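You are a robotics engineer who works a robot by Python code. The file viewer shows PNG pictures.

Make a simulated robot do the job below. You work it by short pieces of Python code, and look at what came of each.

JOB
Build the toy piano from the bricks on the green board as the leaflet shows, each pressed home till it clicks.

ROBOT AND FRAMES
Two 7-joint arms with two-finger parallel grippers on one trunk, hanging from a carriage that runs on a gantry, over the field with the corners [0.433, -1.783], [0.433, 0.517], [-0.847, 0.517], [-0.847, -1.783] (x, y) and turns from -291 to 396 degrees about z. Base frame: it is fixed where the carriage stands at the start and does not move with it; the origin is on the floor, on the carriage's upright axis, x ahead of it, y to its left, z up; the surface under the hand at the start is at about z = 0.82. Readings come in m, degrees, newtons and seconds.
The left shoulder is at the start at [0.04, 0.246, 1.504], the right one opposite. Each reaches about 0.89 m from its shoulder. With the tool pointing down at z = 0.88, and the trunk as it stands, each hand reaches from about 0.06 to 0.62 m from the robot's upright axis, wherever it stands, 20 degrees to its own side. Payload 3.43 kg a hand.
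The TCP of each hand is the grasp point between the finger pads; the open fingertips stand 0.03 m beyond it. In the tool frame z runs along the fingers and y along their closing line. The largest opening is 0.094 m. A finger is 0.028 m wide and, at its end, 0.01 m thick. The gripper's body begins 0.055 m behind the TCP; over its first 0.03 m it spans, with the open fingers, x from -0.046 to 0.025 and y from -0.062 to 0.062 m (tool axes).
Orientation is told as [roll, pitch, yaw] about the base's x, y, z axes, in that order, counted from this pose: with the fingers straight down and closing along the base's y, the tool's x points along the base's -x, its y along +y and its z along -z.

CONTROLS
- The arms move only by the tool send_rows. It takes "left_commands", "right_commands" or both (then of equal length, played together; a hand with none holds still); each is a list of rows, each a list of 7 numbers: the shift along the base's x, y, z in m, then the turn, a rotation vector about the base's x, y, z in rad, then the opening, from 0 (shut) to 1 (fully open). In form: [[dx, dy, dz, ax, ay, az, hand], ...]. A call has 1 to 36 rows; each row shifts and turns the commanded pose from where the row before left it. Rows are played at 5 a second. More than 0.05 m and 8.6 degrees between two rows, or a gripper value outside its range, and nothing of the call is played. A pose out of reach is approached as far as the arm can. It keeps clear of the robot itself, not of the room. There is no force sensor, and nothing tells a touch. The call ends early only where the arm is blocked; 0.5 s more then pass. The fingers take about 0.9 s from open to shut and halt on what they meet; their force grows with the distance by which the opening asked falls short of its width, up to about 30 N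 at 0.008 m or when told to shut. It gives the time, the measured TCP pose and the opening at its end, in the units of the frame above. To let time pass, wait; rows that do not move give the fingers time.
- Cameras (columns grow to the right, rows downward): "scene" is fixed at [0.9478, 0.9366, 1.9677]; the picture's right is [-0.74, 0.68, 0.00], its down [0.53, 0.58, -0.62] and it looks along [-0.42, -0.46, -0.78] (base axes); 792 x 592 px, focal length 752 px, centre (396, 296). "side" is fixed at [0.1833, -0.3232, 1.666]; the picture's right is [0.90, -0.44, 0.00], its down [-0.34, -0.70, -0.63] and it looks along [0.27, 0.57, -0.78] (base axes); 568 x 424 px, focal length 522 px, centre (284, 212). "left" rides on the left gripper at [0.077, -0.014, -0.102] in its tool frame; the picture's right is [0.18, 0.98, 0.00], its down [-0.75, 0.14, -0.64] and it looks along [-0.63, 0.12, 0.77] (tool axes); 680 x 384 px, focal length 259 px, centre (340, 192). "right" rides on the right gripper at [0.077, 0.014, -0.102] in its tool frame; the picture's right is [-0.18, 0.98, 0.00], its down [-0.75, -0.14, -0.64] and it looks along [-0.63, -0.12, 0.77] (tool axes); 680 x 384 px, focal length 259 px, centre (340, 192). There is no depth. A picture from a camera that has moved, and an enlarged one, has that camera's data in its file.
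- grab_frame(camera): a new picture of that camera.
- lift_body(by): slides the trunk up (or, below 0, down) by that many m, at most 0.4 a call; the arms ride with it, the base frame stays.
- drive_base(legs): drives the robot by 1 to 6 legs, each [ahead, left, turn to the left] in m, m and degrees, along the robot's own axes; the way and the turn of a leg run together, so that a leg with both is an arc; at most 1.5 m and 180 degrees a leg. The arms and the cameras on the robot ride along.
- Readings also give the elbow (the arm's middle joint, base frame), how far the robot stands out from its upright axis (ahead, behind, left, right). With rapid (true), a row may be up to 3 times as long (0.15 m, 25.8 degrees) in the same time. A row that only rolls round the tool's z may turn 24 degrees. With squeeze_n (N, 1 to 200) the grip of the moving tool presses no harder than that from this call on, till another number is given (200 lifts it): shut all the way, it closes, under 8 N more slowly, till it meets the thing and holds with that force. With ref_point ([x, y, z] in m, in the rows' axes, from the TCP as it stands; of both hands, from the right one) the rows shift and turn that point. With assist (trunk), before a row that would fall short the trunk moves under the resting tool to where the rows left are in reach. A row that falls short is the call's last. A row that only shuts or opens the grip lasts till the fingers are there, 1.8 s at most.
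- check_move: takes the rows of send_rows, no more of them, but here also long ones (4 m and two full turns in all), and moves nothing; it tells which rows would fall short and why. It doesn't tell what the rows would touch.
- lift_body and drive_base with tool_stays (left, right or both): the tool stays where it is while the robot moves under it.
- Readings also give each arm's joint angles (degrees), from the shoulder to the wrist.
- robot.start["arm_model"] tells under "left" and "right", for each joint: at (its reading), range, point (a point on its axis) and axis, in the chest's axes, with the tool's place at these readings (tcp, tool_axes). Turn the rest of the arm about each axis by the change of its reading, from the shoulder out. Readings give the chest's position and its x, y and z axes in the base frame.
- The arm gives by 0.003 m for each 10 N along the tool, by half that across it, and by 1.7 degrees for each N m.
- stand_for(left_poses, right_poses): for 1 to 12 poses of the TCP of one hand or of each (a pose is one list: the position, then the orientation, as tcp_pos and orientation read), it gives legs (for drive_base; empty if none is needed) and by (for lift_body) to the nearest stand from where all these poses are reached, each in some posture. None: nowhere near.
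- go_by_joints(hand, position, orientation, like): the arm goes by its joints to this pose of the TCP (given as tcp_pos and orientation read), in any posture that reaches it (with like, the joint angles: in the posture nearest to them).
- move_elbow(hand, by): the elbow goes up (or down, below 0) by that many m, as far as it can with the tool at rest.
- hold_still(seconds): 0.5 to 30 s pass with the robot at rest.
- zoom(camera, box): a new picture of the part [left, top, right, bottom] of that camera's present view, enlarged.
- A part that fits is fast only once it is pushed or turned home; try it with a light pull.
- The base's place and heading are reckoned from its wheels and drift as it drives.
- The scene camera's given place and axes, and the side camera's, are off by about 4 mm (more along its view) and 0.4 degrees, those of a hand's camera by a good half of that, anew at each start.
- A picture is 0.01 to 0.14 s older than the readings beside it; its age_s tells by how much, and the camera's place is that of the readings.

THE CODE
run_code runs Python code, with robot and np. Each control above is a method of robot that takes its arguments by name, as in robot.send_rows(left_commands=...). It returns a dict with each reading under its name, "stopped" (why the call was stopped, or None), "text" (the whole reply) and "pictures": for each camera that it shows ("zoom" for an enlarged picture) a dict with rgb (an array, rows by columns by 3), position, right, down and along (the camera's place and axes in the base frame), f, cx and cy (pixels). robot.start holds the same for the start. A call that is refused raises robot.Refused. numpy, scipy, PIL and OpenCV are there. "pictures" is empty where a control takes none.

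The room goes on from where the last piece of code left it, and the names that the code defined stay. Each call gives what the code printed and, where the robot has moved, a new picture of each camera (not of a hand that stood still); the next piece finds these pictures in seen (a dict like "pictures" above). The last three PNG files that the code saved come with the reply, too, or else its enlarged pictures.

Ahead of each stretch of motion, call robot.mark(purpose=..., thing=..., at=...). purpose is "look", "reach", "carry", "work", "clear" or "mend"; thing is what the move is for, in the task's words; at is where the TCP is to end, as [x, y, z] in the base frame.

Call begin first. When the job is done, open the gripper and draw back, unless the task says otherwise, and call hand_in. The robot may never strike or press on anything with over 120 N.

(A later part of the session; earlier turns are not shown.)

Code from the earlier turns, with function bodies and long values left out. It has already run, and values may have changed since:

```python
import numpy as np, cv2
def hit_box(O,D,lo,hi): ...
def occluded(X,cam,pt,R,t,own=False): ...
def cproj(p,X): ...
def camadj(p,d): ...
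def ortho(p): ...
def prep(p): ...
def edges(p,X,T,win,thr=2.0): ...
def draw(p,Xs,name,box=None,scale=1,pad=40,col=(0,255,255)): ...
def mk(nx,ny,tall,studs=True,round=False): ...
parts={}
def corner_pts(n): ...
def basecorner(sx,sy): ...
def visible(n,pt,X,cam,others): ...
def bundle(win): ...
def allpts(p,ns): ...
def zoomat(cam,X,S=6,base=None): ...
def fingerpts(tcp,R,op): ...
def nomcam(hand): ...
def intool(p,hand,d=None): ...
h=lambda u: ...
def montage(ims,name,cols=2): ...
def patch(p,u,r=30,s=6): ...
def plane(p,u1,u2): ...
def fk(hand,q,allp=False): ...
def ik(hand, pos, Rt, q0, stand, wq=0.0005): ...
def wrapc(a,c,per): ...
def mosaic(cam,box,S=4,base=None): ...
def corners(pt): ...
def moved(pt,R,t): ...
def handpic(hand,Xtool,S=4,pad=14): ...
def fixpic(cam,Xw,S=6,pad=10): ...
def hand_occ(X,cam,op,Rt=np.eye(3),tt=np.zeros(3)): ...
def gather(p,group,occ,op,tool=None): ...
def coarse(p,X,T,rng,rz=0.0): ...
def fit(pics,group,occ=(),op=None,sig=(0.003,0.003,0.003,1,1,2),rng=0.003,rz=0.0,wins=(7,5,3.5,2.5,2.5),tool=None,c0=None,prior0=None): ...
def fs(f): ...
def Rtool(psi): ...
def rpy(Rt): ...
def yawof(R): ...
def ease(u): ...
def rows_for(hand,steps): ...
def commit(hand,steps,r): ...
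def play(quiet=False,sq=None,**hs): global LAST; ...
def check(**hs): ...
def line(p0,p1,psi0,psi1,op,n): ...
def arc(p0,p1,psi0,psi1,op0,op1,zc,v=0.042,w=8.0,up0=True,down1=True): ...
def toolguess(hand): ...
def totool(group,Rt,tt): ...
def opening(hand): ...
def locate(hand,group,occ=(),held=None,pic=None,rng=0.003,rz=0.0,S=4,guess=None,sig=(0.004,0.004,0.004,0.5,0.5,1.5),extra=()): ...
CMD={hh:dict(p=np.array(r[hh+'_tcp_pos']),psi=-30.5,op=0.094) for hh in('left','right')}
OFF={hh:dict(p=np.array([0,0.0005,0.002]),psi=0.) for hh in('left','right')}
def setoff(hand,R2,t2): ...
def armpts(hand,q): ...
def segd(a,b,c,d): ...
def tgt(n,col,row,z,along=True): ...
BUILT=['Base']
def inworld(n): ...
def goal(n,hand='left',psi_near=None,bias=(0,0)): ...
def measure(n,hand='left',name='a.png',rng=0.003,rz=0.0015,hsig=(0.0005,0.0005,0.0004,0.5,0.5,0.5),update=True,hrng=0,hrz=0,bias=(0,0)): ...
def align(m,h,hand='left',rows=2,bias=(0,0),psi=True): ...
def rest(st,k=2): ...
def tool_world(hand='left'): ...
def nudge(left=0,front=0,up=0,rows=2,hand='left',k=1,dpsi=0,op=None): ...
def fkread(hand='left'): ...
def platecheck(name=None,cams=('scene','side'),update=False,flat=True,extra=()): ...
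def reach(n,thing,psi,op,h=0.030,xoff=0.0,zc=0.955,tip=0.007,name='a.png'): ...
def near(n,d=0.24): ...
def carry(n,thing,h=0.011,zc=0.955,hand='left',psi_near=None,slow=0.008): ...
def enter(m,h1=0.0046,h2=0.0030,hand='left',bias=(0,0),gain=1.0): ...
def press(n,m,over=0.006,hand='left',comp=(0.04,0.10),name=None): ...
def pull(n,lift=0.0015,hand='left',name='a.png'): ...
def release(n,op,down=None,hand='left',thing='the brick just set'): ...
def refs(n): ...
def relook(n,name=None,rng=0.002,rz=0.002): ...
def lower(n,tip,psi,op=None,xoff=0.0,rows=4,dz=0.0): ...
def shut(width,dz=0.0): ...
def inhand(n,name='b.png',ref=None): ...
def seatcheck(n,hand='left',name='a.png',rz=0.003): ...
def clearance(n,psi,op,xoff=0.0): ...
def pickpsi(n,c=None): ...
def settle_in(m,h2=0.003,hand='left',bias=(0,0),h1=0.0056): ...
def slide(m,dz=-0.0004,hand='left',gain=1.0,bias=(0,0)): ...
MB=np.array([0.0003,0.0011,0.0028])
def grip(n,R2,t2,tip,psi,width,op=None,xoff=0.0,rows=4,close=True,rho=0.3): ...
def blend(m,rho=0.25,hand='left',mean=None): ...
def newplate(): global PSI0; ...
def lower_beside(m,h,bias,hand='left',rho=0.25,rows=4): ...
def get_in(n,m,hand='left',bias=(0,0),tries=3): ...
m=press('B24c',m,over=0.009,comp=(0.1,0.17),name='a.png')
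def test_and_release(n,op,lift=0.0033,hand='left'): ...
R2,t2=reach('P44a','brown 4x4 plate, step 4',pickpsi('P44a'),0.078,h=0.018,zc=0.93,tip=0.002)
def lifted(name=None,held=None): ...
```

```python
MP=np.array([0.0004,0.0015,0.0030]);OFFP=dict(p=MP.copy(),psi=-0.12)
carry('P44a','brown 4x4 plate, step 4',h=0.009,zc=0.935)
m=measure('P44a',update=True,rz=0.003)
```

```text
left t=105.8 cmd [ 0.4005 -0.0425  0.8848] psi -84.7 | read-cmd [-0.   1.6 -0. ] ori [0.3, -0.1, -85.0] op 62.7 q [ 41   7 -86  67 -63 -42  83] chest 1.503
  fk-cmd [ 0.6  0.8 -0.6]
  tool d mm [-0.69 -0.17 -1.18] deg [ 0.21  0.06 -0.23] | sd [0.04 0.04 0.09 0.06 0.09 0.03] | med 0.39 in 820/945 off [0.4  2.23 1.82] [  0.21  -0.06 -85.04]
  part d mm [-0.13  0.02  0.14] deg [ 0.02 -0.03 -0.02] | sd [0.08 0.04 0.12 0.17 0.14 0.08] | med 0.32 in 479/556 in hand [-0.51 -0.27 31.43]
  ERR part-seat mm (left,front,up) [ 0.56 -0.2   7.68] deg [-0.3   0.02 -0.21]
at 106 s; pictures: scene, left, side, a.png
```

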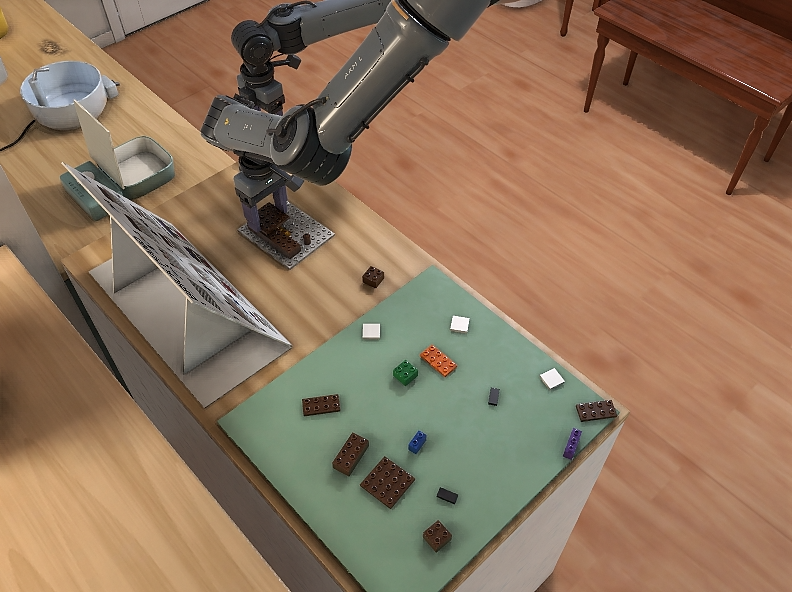

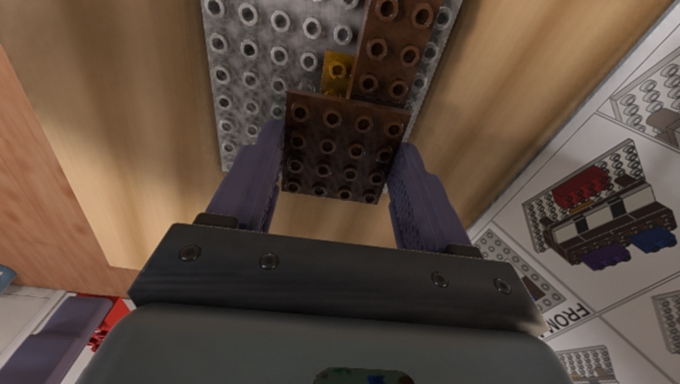

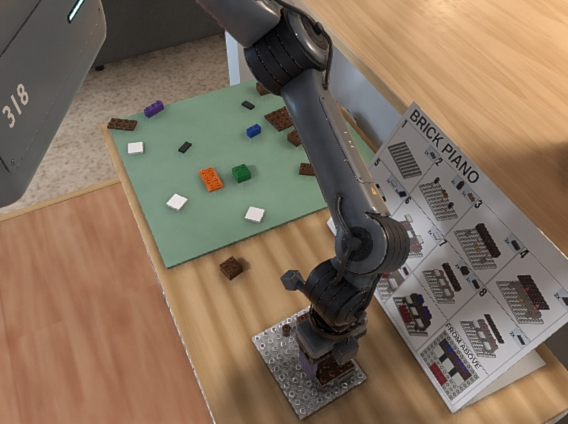

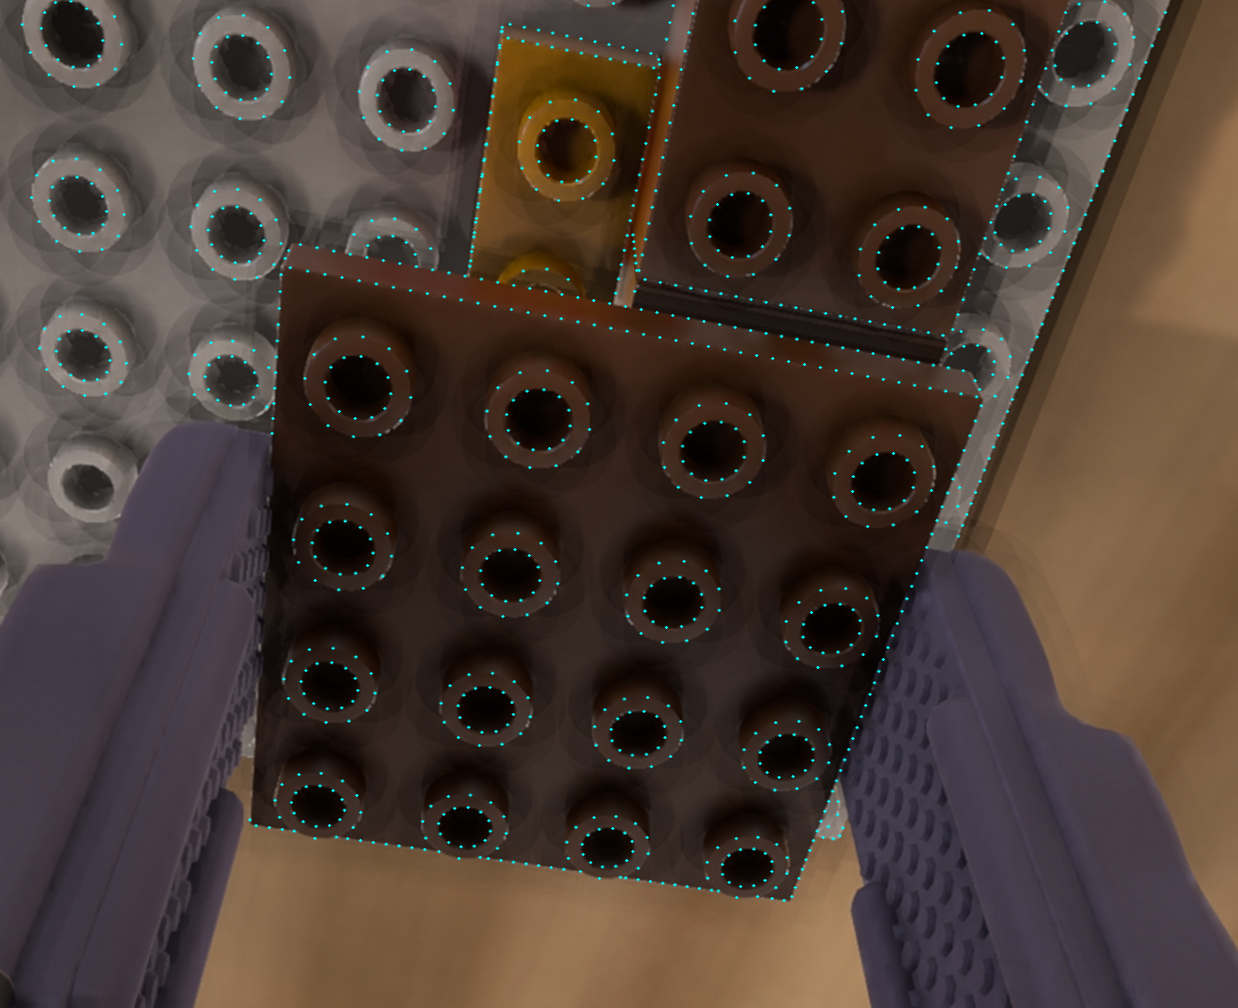

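```python
def get_in(n,m,hand='left',bias=(0,0),tries=3):
    ok=lambda m:m['e'][2]<0.00385 and np.hypot(*m['e'][:2])<0.0004
    for k in range(tries):
        z=m['e'][2];lat=np.hypot(*m['e'][:2])
        if ok(m): return m
        if z>0.0062: settle_in(blend(m,0.5,hand) if hand=='left' else m,hand=hand,bias=bias)
        elif z>0.0044: enter(m,hand=hand,bias=bias,h2=0.0028)
        else: slide(m,hand=hand,bias=bias,dz=-0.0004 if lat>0.0004 else -0.001)
        m=measure(n,hand,rng=0.001,rz=0.002,update=False)
    if ok(m): return m
    raise RuntimeError('not entered')
robot.mark(purpose='work',thing='press the 4x4 plate home',at=list(map(float,goal('P44a')[1])))
m=get_in('P44a',m)
m=press('P44a',m,over=0.010,comp=(0.1,0.17),name='a.png')
```

```text
left t=107.1 cmd [ 0.4004 -0.0427  0.8796] psi -84.5 | read-cmd [-0.4  1.5  1.4] ori [0.0, 0.3, -84.7] op 62.7 q [ 41   6 -86  65 -62 -42  82] chest 1.503
  tool d mm [ 0.39 -0.1   0.96] deg [-0.09 -0.25 -0.03] | sd [0.03 0.04 0.09 0.06 0.09 0.03] | med 0.41 in 793/939 off [0.6  1.71 2.78] [ -0.09   0.25 -84.85]
  part d mm [-0.01 -0.    0.02] deg [-0.    0.02  0.  ] | sd [0.08 0.04 0.12 0.17 0.13 0.08] | med 0.30 in 480/556 in hand [-0.52 -0.28 31.45]
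  ERR part-seat mm (left,front,up) [-0.   -0.02  3.35] deg [ 0.03 -0.28 -0.03]
left t=108.4 cmd [ 0.3986 -0.0419  0.8662] psi -84.5 | read-cmd [ 2.1  0.6 11.6] ori [0.2, 0.0, -84.6] op 62.7 q [ 41   6 -86  65 -61 -42  82] chest 1.504
  tool d mm [-0.09  0.04 -0.15] deg [0.14 0.16 0.02] | sd [0.03 0.03 0.08 0.06 0.09 0.03] | med 0.42 in 795/920 off [ 2.25  1.03 12.63] [  0.14  -0.16 -84.83]
  part d mm [-0.03 -0.01  0.01] deg [ 0.02 -0.09  0.03] | sd [0.09 0.04 0.13 0.17 0.14 0.08] | med 0.29 in 461/533 in hand [-0.54 -0.28 31.44]
  ERR part-seat mm (left,front,up) [-0.07 -0.02 -0.13] deg [-0.22  0.21 -0.04]
at 108 s; pictures: scene, left, side, a.png
```

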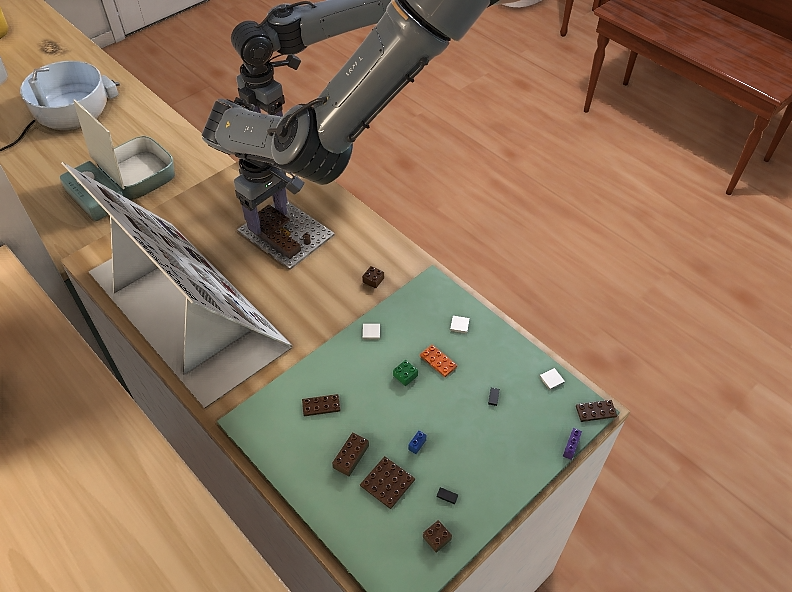

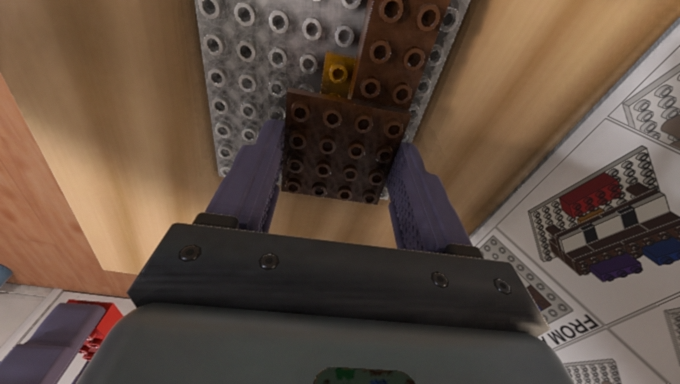

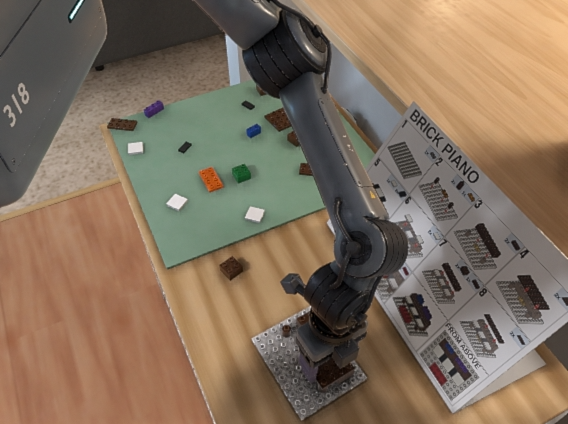

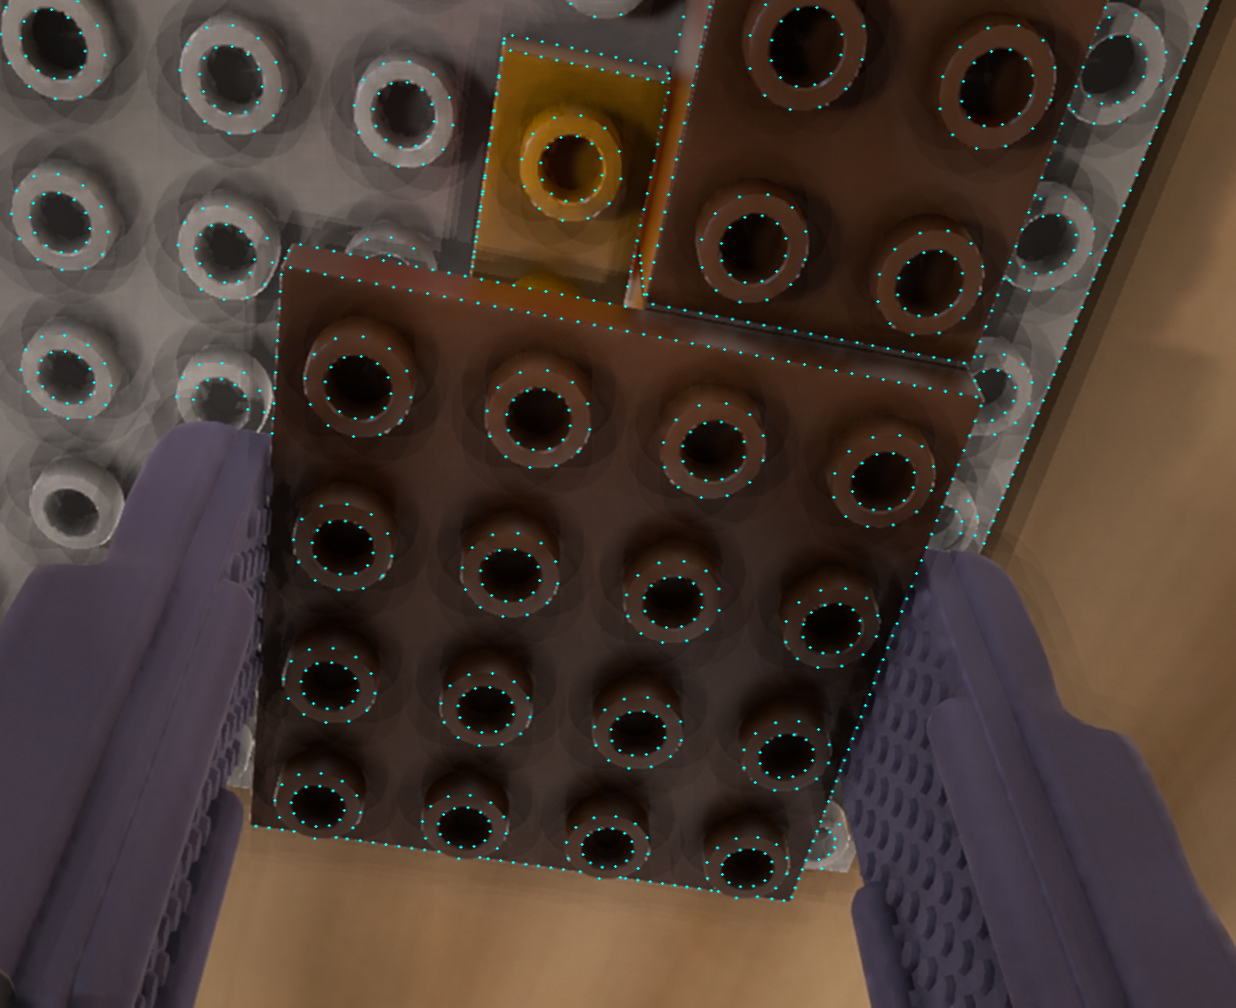

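```python
test_and_release('P44a',0.071)
R2,t2=reach('P44b','second brown 4x4 plate, step 4',pickpsi('P44b'),0.076,h=0.026,zc=0.955,tip=0.002)
f,ps=platecheck(update=True);newplate()
```

```text
left t=109.4 cmd [ 0.4004 -0.0427  0.8795] psi -84.5 | read-cmd [0.6 1.8 0.2] ori [-0.2, -0.1, -84.6] op 62.7 q [ 41   7 -86  66 -62 -42  82] chest 1.504
  tool d mm [-0.1   0.04 -0.12] deg [ 0.11  0.18 -0.  ] | sd [0.03 0.03 0.08 0.06 0.09 0.03] | med 0.41 in 799/920 off [ 0.48  1.9  -0.64] [  0.11  -0.18 -84.84]
  part d mm [-0.03 -0.    0.01] deg [ 0.01 -0.09  0.02] | sd [0.09 0.04 0.13 0.17 0.14 0.08] | med 0.30 in 458/534 in hand [-0.54 -0.28 31.44]
  ERR part-seat mm (left,front,up) [-0.07 -0.03 -0.11] deg [-0.21  0.24 -0.03]
  plate lifted by about 3.4 mm reading says [0.6 1.8 3.5]
  plate d mm [-1.15 -0.17  3.28] deg [0.   0.4  0.26] | sd [0.03 0.03 0.04 0.04 0.05 0.02] | med 0.23 in 3455/4023
  PULL: base rose 3.14 mm there; part over seat -0.11
left t=114.8 cmd [0.6055 0.5444 0.8834] psi -81.2 | read-cmd [0.9 2.8 1.3] ori [-0.2, 0.1, -81.6] op 75.6 q [  36   75 -100   74  -27    2   41] chest 1.503
  tool d mm [-2.06 -1.76 -0.33] deg [-0.15 -0.1  -0.28] | sd [0.05 0.04 0.11 0.08 0.07 0.05] | med 0.27 in 778/870 [1.52 3.45 3.17] [ -0.15   0.1  -81.62] fk-cmd [0.9 3.4 1.3]
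  plate d mm [-0.29 -0.52  0.  ] deg [-0.   -0.    0.33] | sd [0.02 0.02 0.02 0.01 0.01 0.02] | med 0.23 in 5558/5804
at 115 s; pictures: scene, left, side, a.png
```

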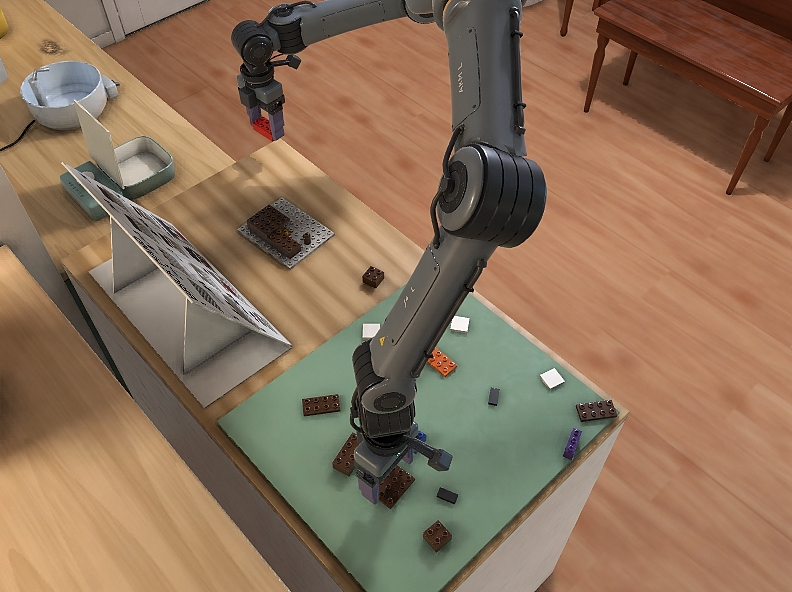

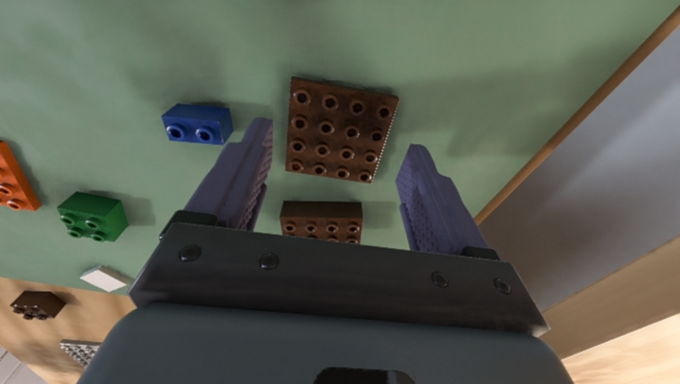

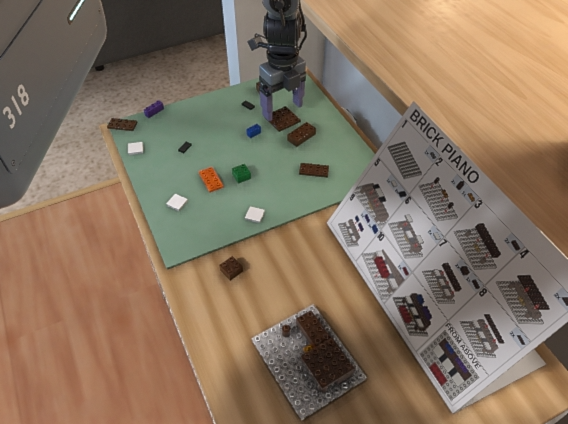

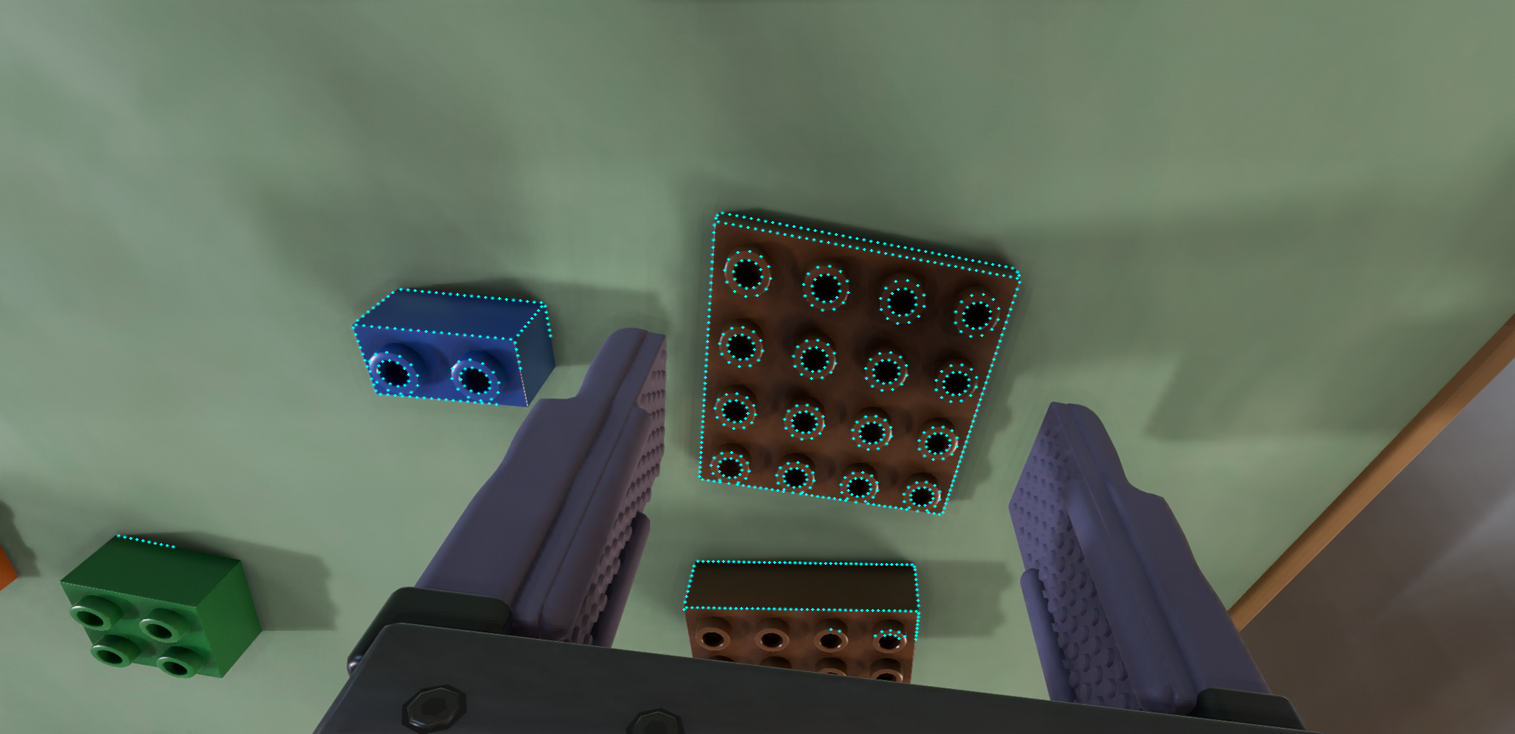

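```python
grip('P44b',R2,t2,0.0020,pickpsi('P44b'),0.0636,op=0.076,rho=0.3)
pic=inhand('P44b',name=None)
carry('P44b','second brown 4x4 plate, step 4',h=0.011,zc=0.955)
m=measure('P44b',update=True,rz=0.003)
```

```text
left t=116.6 cmd [0.6048 0.5438 0.86  ] psi -81.1 | read-cmd [0.5 2.4 1.9] ori [-0.2, 0.1, -81.1] op 62.8 q [  34   71 -100   69  -24    3   41] chest 1.503
  tool d mm [-0.85 -0.23  0.15] deg [-0.22  0.07  0.26] | sd [0.2  0.12 0.25 0.17 0.19 0.14] | med 0.21 in 200/200 [0.87 2.74 3.06] [ -0.22  -0.07 -81.08]
  part d mm [-0.03 -0.05 -0.  ] deg [ 0.09 -0.07  0.01] | sd [0.09 0.04 0.13 0.18 0.14 0.08] | med 0.28 in 504/555
  in hand [-0.87 -0.27 32.15] [ 0.01 -0.13 89.74]
left t=121.5 cmd [0.3943 0.0213 0.8877] psi -84.2 | read-cmd [-0.4  1.6 -0.1] ori [0.0, 0.0, -84.5] op 62.8 q [ 44  17 -96  81 -61 -40  92] chest 1.504
  fk-cmd [ 0.8  2.4 -0.2]
  tool d mm [-0.95 -0.26 -1.56] deg [-0.11  0.1  -0.25] | sd [0.04 0.05 0.07 0.07 0.08 0.03] | med 0.31 in 941/1037 off [0.61 2.53 1.43] [ -0.11  -0.1  -84.56]
  part d mm [ 0.04 -0.02 -0.03] deg [ 0.05 -0.15 -0.  ] | sd [0.08 0.04 0.12 0.17 0.15 0.08] | med 0.32 in 516/555 in hand [-0.84 -0.29 32.12]
  ERR part-seat mm (left,front,up) [ 0.98 -0.23  9.47] deg [-0.01 -0.25 -0.25]
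at 122 s; pictures: scene, left, side, a.png
```

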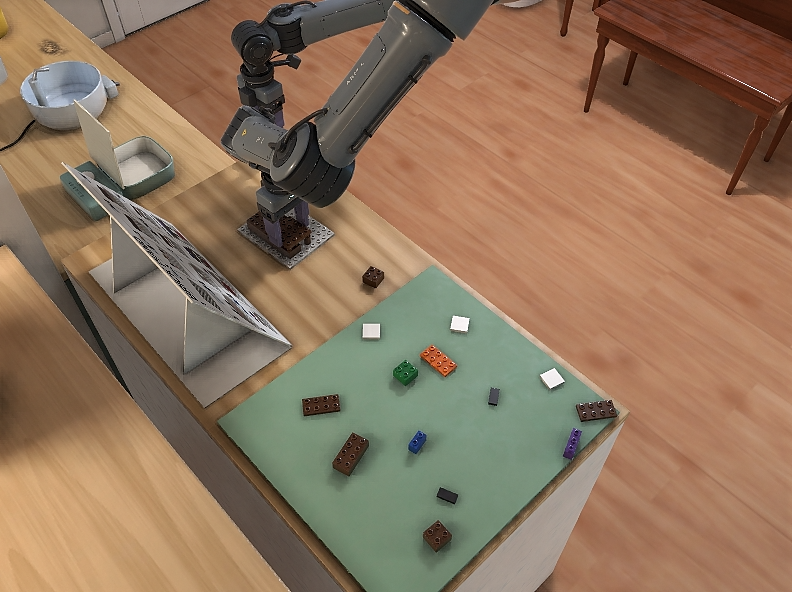

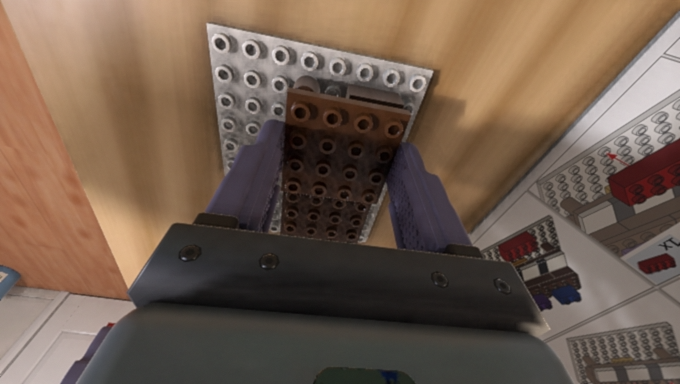

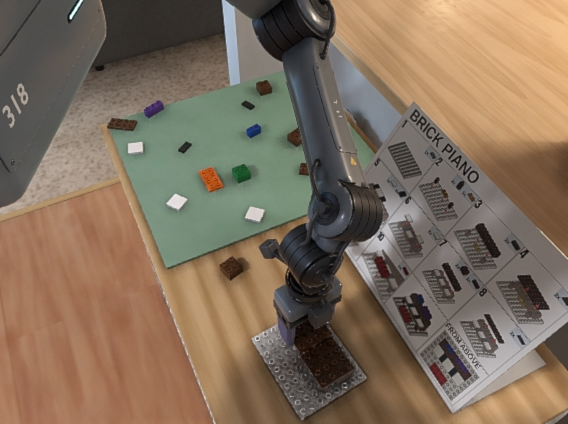

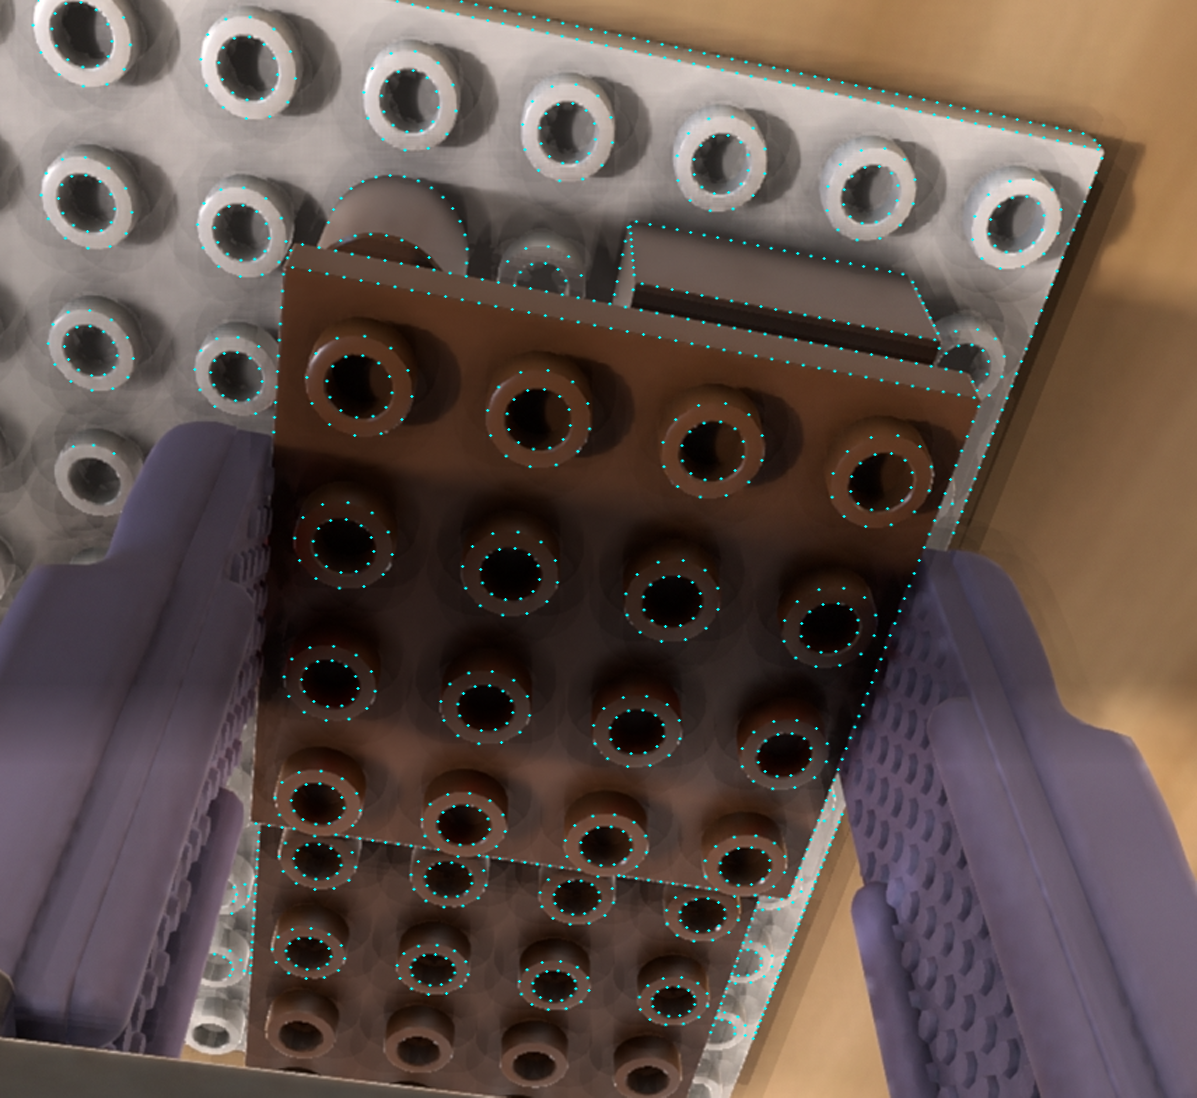

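```python
def settle_beside(m,bias,top=0.0064,hand='left',rho=0.5,h2=0.0029):
    mm=blend(m,rho,hand) if hand=='left' else m
    g=lambda h,b:align(mm,h,hand,rows=1,bias=b)[-1]
    z=mm['ew'][2];hs=[min(z,max(top+0.0012,z-0.002))]
    while hs[-1]>0.0056+0.0045:hs.append(hs[-1]-0.0045)
    st=[g(h,bias) for h in hs]+[g(0.0054,bias),g(0.0046,(bias[0]*0.2,bias[1]*0.2)),g(0.0038,(0,0)),g(h2,(0,0)),g(h2,(0,0))]
    play(**{hand:st})
robot.mark(purpose='work',thing='press the 4x4 plate home',at=list(map(float,goal('P44b')[1])))
settle_beside(m,(0.0008,0))
m=measure('P44b',rng=0.001,rz=0.003,update=False)
m=get_in('P44b',m)
m=press('P44b',m,over=0.010,comp=(0.1,0.17),name='a.png')
```

```text
left t=122.8 cmd [0.3942 0.0208 0.8804] psi -83.9 | read-cmd [-0.3  2.7  0.6] ori [0.0, -0.1, -84.1] op 62.8 q [ 44  16 -96  80 -60 -39  92] chest 1.504
  tool d mm [-0.2   0.56  1.94] deg [-0.14  0.08  0.19] | sd [0.03 0.04 0.07 0.07 0.08 0.03] | med 0.33 in 886/978 off [0.1  2.73 3.38] [ -0.14  -0.08 -84.11]
  part d mm [-0.01  0.   -0.  ] deg [ 0.01 -0.06  0.  ] | sd [0.09 0.04 0.13 0.17 0.15 0.08] | med 0.34 in 506/555 in hand [-0.85 -0.29 32.12]
  ERR part-seat mm (left,front,up) [0.75 0.35 4.06] deg [-0.05 -0.29  0.19]
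left t=123.7 cmd [0.3946 0.0201 0.88  ] psi -84.1 | read-cmd [-0.3  0.1  0.7] ori [0.0, -0.1, -84.1] op 62.8 q [ 44  16 -96  80 -60 -39  92] chest 1.504
  tool d mm [ 0.08  0.02 -0.5 ] deg [-0.14  0.1  -0.14] | sd [0.03 0.04 0.06 0.07 0.08 0.03] | med 0.34 in 898/989 off [0.16 2.7  2.87] [ -0.14  -0.1  -84.44]
  part d mm [-0.   -0.01 -0.01] deg [ 0.01 -0.04  0.01] | sd [0.08 0.04 0.12 0.17 0.15 0.08] | med 0.32 in 518/555 in hand [-0.84 -0.29 32.11]
  ERR part-seat mm (left,front,up) [-0.03 -0.04  3.16] deg [-0.04 -0.29 -0.15]
left t=125.0 cmd [0.3929 0.0209 0.8668] psi -84.1 | read-cmd [ 1.6  1.7 11.8] ori [0.3, 0.1, -84.1] op 62.8 q [ 44  16 -96  79 -59 -40  91] chest 1.506
  tool d mm [0.09 0.09 0.03] deg [ 0.23 -0.06 -0.02] | sd [0.03 0.04 0.07 0.07 0.09 0.03] | med 0.34 in 817/897 off [ 1.75  1.73 12.9 ] [  0.23   0.06 -84.46]
  part d mm [-0.    0.   -0.06] deg [ 0.01  0.18 -0.01] | sd [0.08 0.04 0.13 0.17 0.14 0.08] | med 0.27 in 511/555 in hand [-0.84 -0.29 32.06]
  ERR part-seat mm (left,front,up) [-0.06 -0.05  0.07] deg [ 0.29  0.12 -0.14]
at 125 s; pictures: scene, left, side, a.png
```

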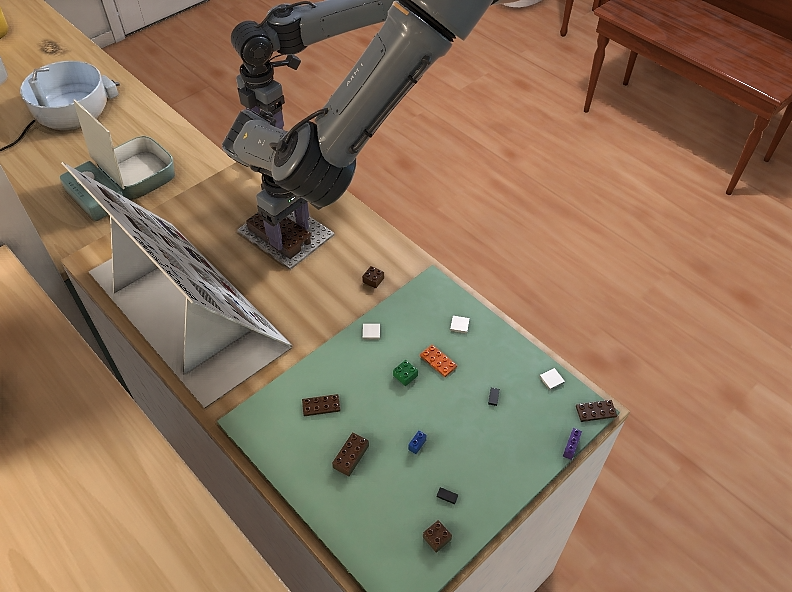

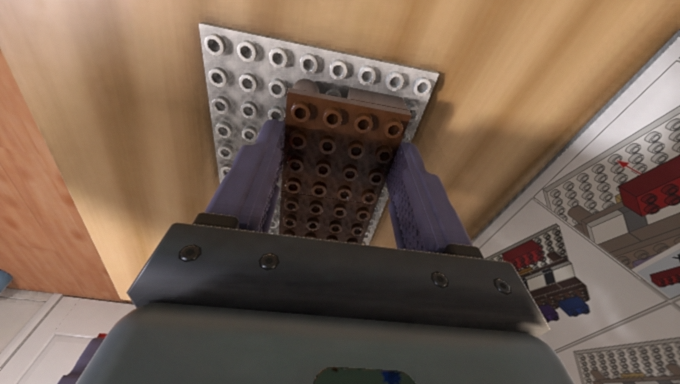

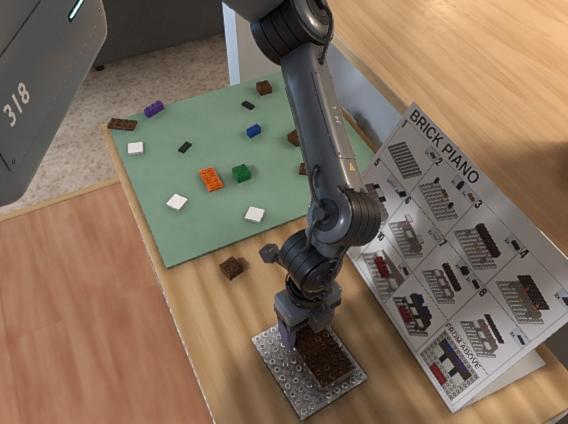

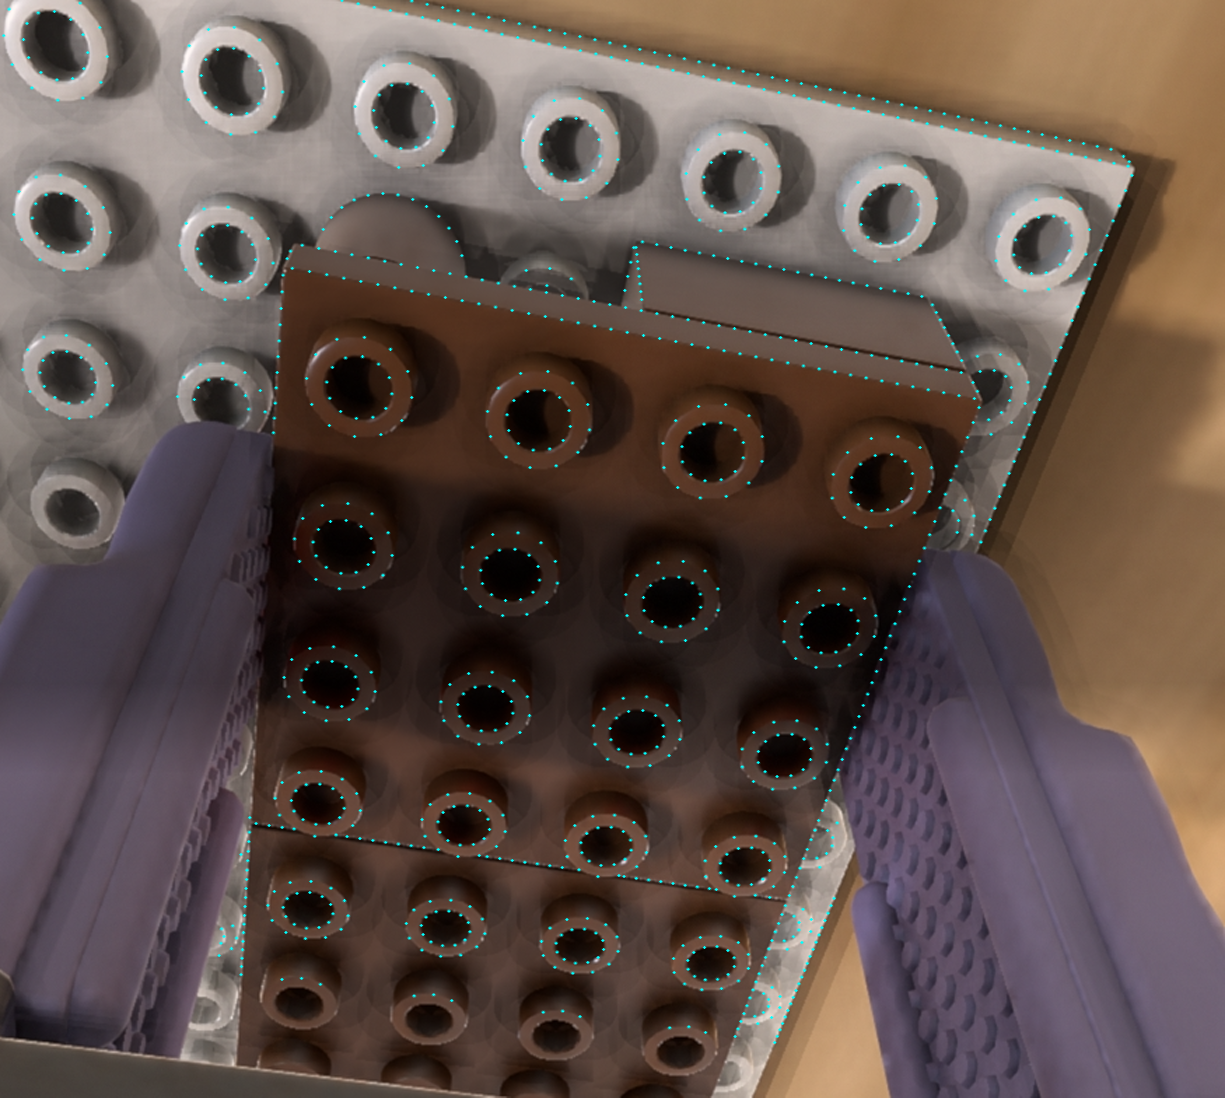

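```python
test_and_release('P44b',0.071,lift=0.0028)
def reach(n,thing,psi,op,h=0.030,xoff=0.0,zc=0.955,tip=0.007,name='a.png',slow=0.0):
    c=CMD['left'];pt=parts[n]
    hov=pt['t']+[0,0,0.030+h]+Rtool(psi)@np.array([xoff,0,0])-MB;ps=psi+0.15
    st=arc(c['p'],hov+[0,0,slow],c['psi'],ps,c['op'],op,zc)
    st+=[(hov+[0,0,slow*k],ps,op) for k in((0.55,0.25,0.08,0,0) if slow else (0,0))]
    ck=check(left=st)['text']
    if 'every row is in reach' not in ck: print(ck);raise RuntimeError
    robot.mark(purpose='reach',thing=thing,at=list(map(float,pt['t']+[0,0,0.030+tip])))
    play(left=st);OFF['left']=dict(p=MB.copy(),psi=-0.15)
    f,ps=platecheck(update=True);newplate()
    return relook(n,name,rng=0.004,rz=0.003)
R2,t2=reach('W1','white 2x2 tile, step 5',pickpsi('W1'),0.044,h=0.011,zc=0.945,tip=0.0043,slow=0.008)
```

```text
left t=126.0 cmd [0.3946 0.0201 0.8796] psi -84.1 | read-cmd [0.5 2.  0. ] ori [-0.1, 0.0, -84.0] op 62.8 q [ 44  16 -96  80 -60 -40  91] chest 1.504
  tool d mm [0.1  0.08 0.01] deg [ 0.17  0.05 -0.  ] | sd [0.03 0.04 0.07 0.07 0.09 0.03] | med 0.36 in 819/897 off [-0.    2.61  0.08] [  0.17  -0.05 -84.46]
  part d mm [-0.01  0.   -0.05] deg [ 0.    0.19 -0.01] | sd [0.08 0.04 0.12 0.17 0.14 0.08] | med 0.27 in 506/554 in hand [-0.85 -0.29 32.08]
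  ERR part-seat mm (left,front,up) [-0.08 -0.05  0.04] deg [ 0.24  0.03 -0.14]
  plate lifted by about 2.8 mm reading says [0.5 2.  2.8]
  plate d mm [0.45 0.23 1.81] deg [-0.12  0.26  0.41] | sd [0.03 0.04 0.04 0.06 0.06 0.02] | med 0.25 in 3151/3700
  PULL: base rose 1.69 mm there; part over seat 0.04
left t=130.3 cmd [0.425  0.3036 0.8691] psi -43.0 | read-cmd [-0.5  1.2 -0.1] ori [0.0, 0.0, -43.2] op 43.8 q [ 28  60 -94 104 -31 -39 101] chest 1.504
  plate d mm [-0.47 -0.84  0.01] deg [ 0.   -0.    0.37] | sd [0.02 0.02 0.02 0.01 0.01 0.02] | med 0.24 in 5369/5604
  tool d mm [-1.59 -1.46 -0.97] deg [-0.07  0.05  0.  ] | sd [0.02 0.05 0.03 0.03 0.05 0.02] | med 0.32 in 666/705 [0.14 3.29 1.83] [ -0.07  -0.05 -43.12]
  part in tool [-1.58 -1.45 40.03] yaw -0.0
at 130 s; pictures: scene, left, side, a.png
```

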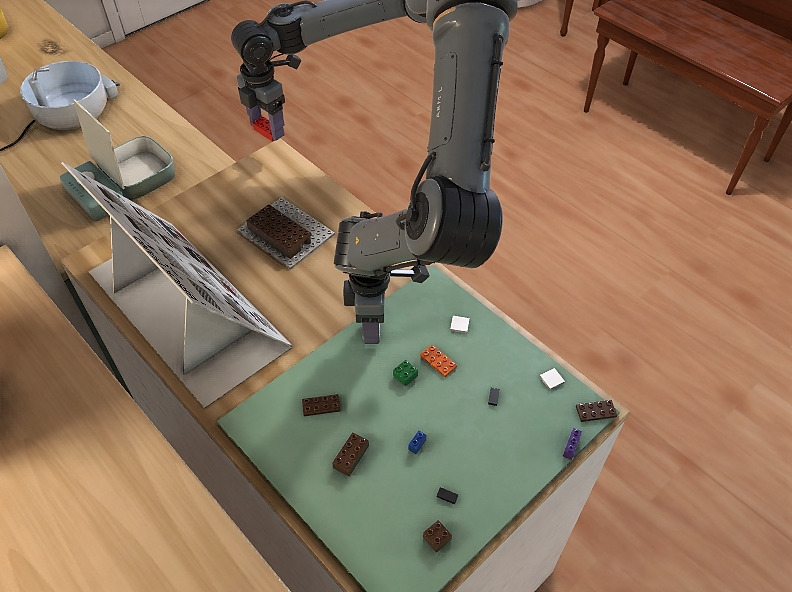

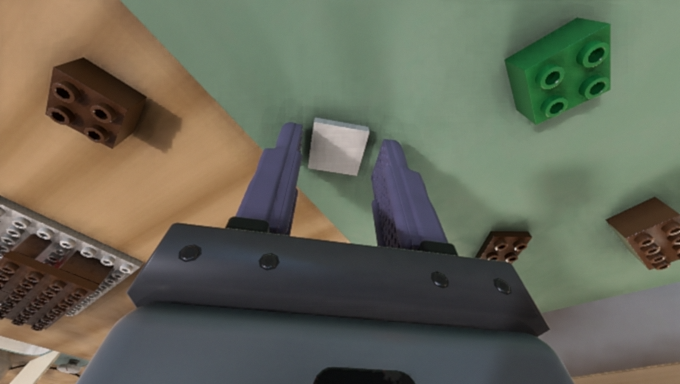

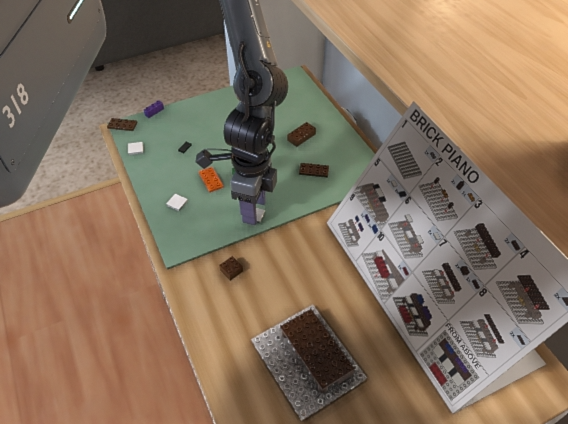

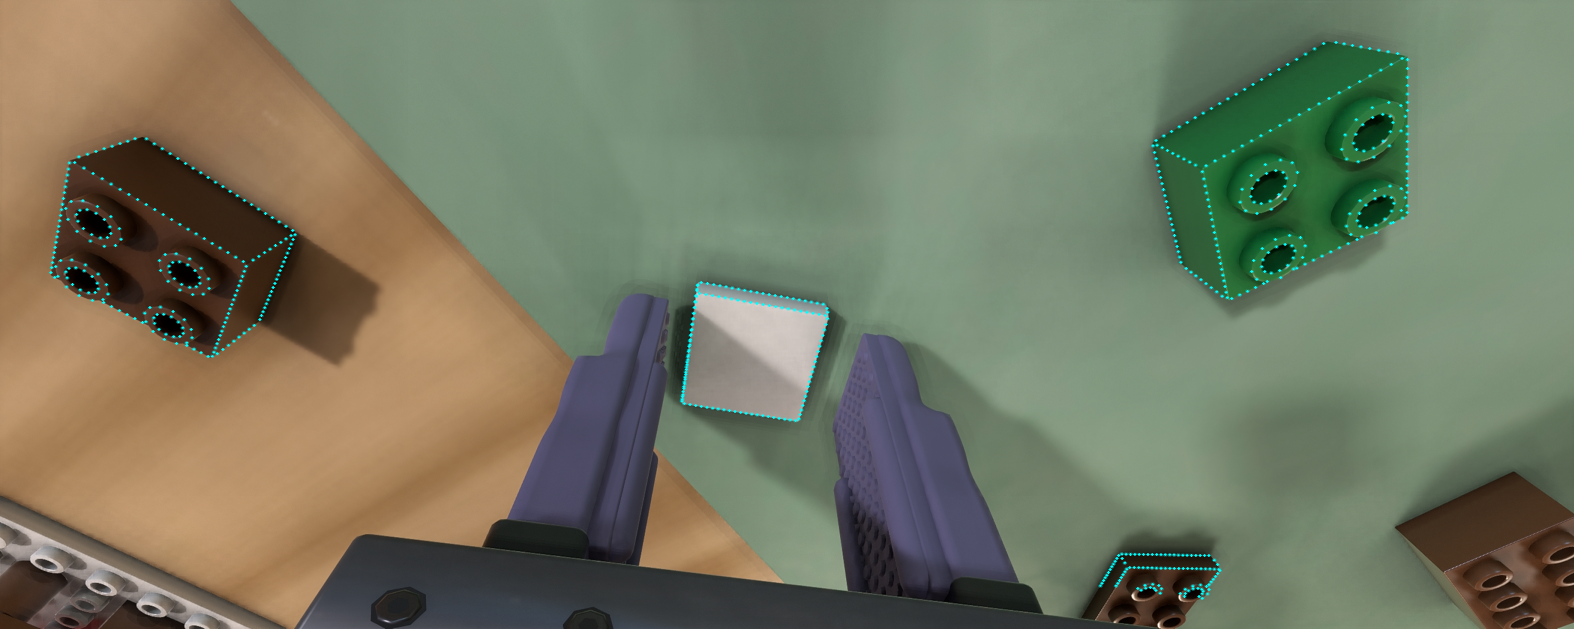

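```python
MB=np.array([0.0003,0.0024,0.0026]);MP=np.array([0.0002,0.0024,0.0030])
def tipheight(n,R2,t2): return totool([parts[n]],R2,t2)[0]['t'][2]*1000-30
def thin_down(n,psi,xoff=0.0,op=0.041,lo=4.1,hi=4.65,tip=0.00435):
    OFF['left']['p']=MB+0.6*(OFF['left']['p']-MB)
    lower(n,tip,psi,op=op,xoff=xoff,rows=3)
    R2,t2=relook(n,'a.png')
    for k in range(3):
        h=tipheight(n,R2,t2)
        if lo<=h<=hi:break
        c=CMD['left'];p=c['p']+[0,0,(tip-h/1000)*0.85]
        play(left=[(p,c['psi'],c['op'])]*3);R2,t2=relook(n,'a.png',rng=0.001,rz=0.001)
    print('tip height',tipheight(n,R2,t2));return R2,t2
R2,t2=thin_down('W1',pickpsi('W1'))
```

```text
left t=131.6 cmd [0.4251 0.3018 0.8631] psi -43.0 | read-cmd [ 1.   2.1 -0.6] ori [-0.1, 0.0, -43.2] op 40.9 q [ 28  59 -94 102 -31 -38 100] chest 1.504
  tool d mm [ 1.05  0.28 -0.87] deg [-0.09  0.04 -0.01] | sd [0.02 0.04 0.03 0.02 0.04 0.01] | med 0.34 in 632/673 [0.8  2.06 1.27] [ -0.09  -0.04 -43.14]
  part in tool [ 1.05  0.29 33.48] yaw 0.01
left t=132.2 cmd [0.4251 0.3018 0.8639] psi -43.0 | read-cmd [ 0.6  2.3 -0.2] ori [0.0, 0.0, -43.2] op 40.9 q [ 28  59 -94 103 -31 -38 100] chest 1.504
  tool d mm [ 0.08 -0.43  0.46] deg [-0.06  0.06  0.02] | sd [0.02 0.04 0.03 0.02 0.05 0.01] | med 0.33 in 642/682 [1.14 2.36 1.72] [ -0.06  -0.06 -43.11]
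  part in tool [ 1.11 -0.19 34.68] yaw -0.01
left t=132.9 cmd [0.4251 0.3018 0.8636] psi -43.0 | read-cmd [-0.5  1.9 -0.7] ori [0.0, 0.0, -43.2] op 40.9 q [ 28  59 -94 103 -31 -38 100] chest 1.504
  tool d mm [-0.98 -0.    0.26] deg [-0.06  0.05 -0.01] | sd [0.02 0.04 0.03 0.02 0.05 0.01] | med 0.33 in 636/675 [0.43 3.08 1.98] [ -0.06  -0.05 -43.13]
  part in tool [ 0.09 -0.22 34.66] yaw -0.0
left t=133.6 cmd [0.4251 0.3018 0.8633] psi -43.0 | read-cmd [ 0.2  0.9 -1.5] ori [-0.1, 0.0, -43.2] op 40.9 q [ 28  59 -94 102 -31 -38 100] chest 1.504
  tool d mm [ 0.96  0.08 -0.75] deg [-0.07  0.05  0.  ] | sd [0.02 0.04 0.03 0.02 0.05 0.01] | med 0.33 in 637/674 [1.08 2.4  1.23] [ -0.07  -0.05 -43.13]
  part in tool [ 1.03 -0.17 33.64] yaw -0.0
tip height 3.6425022791820822
at 134 s; pictures: scene, left, side, a.png
```

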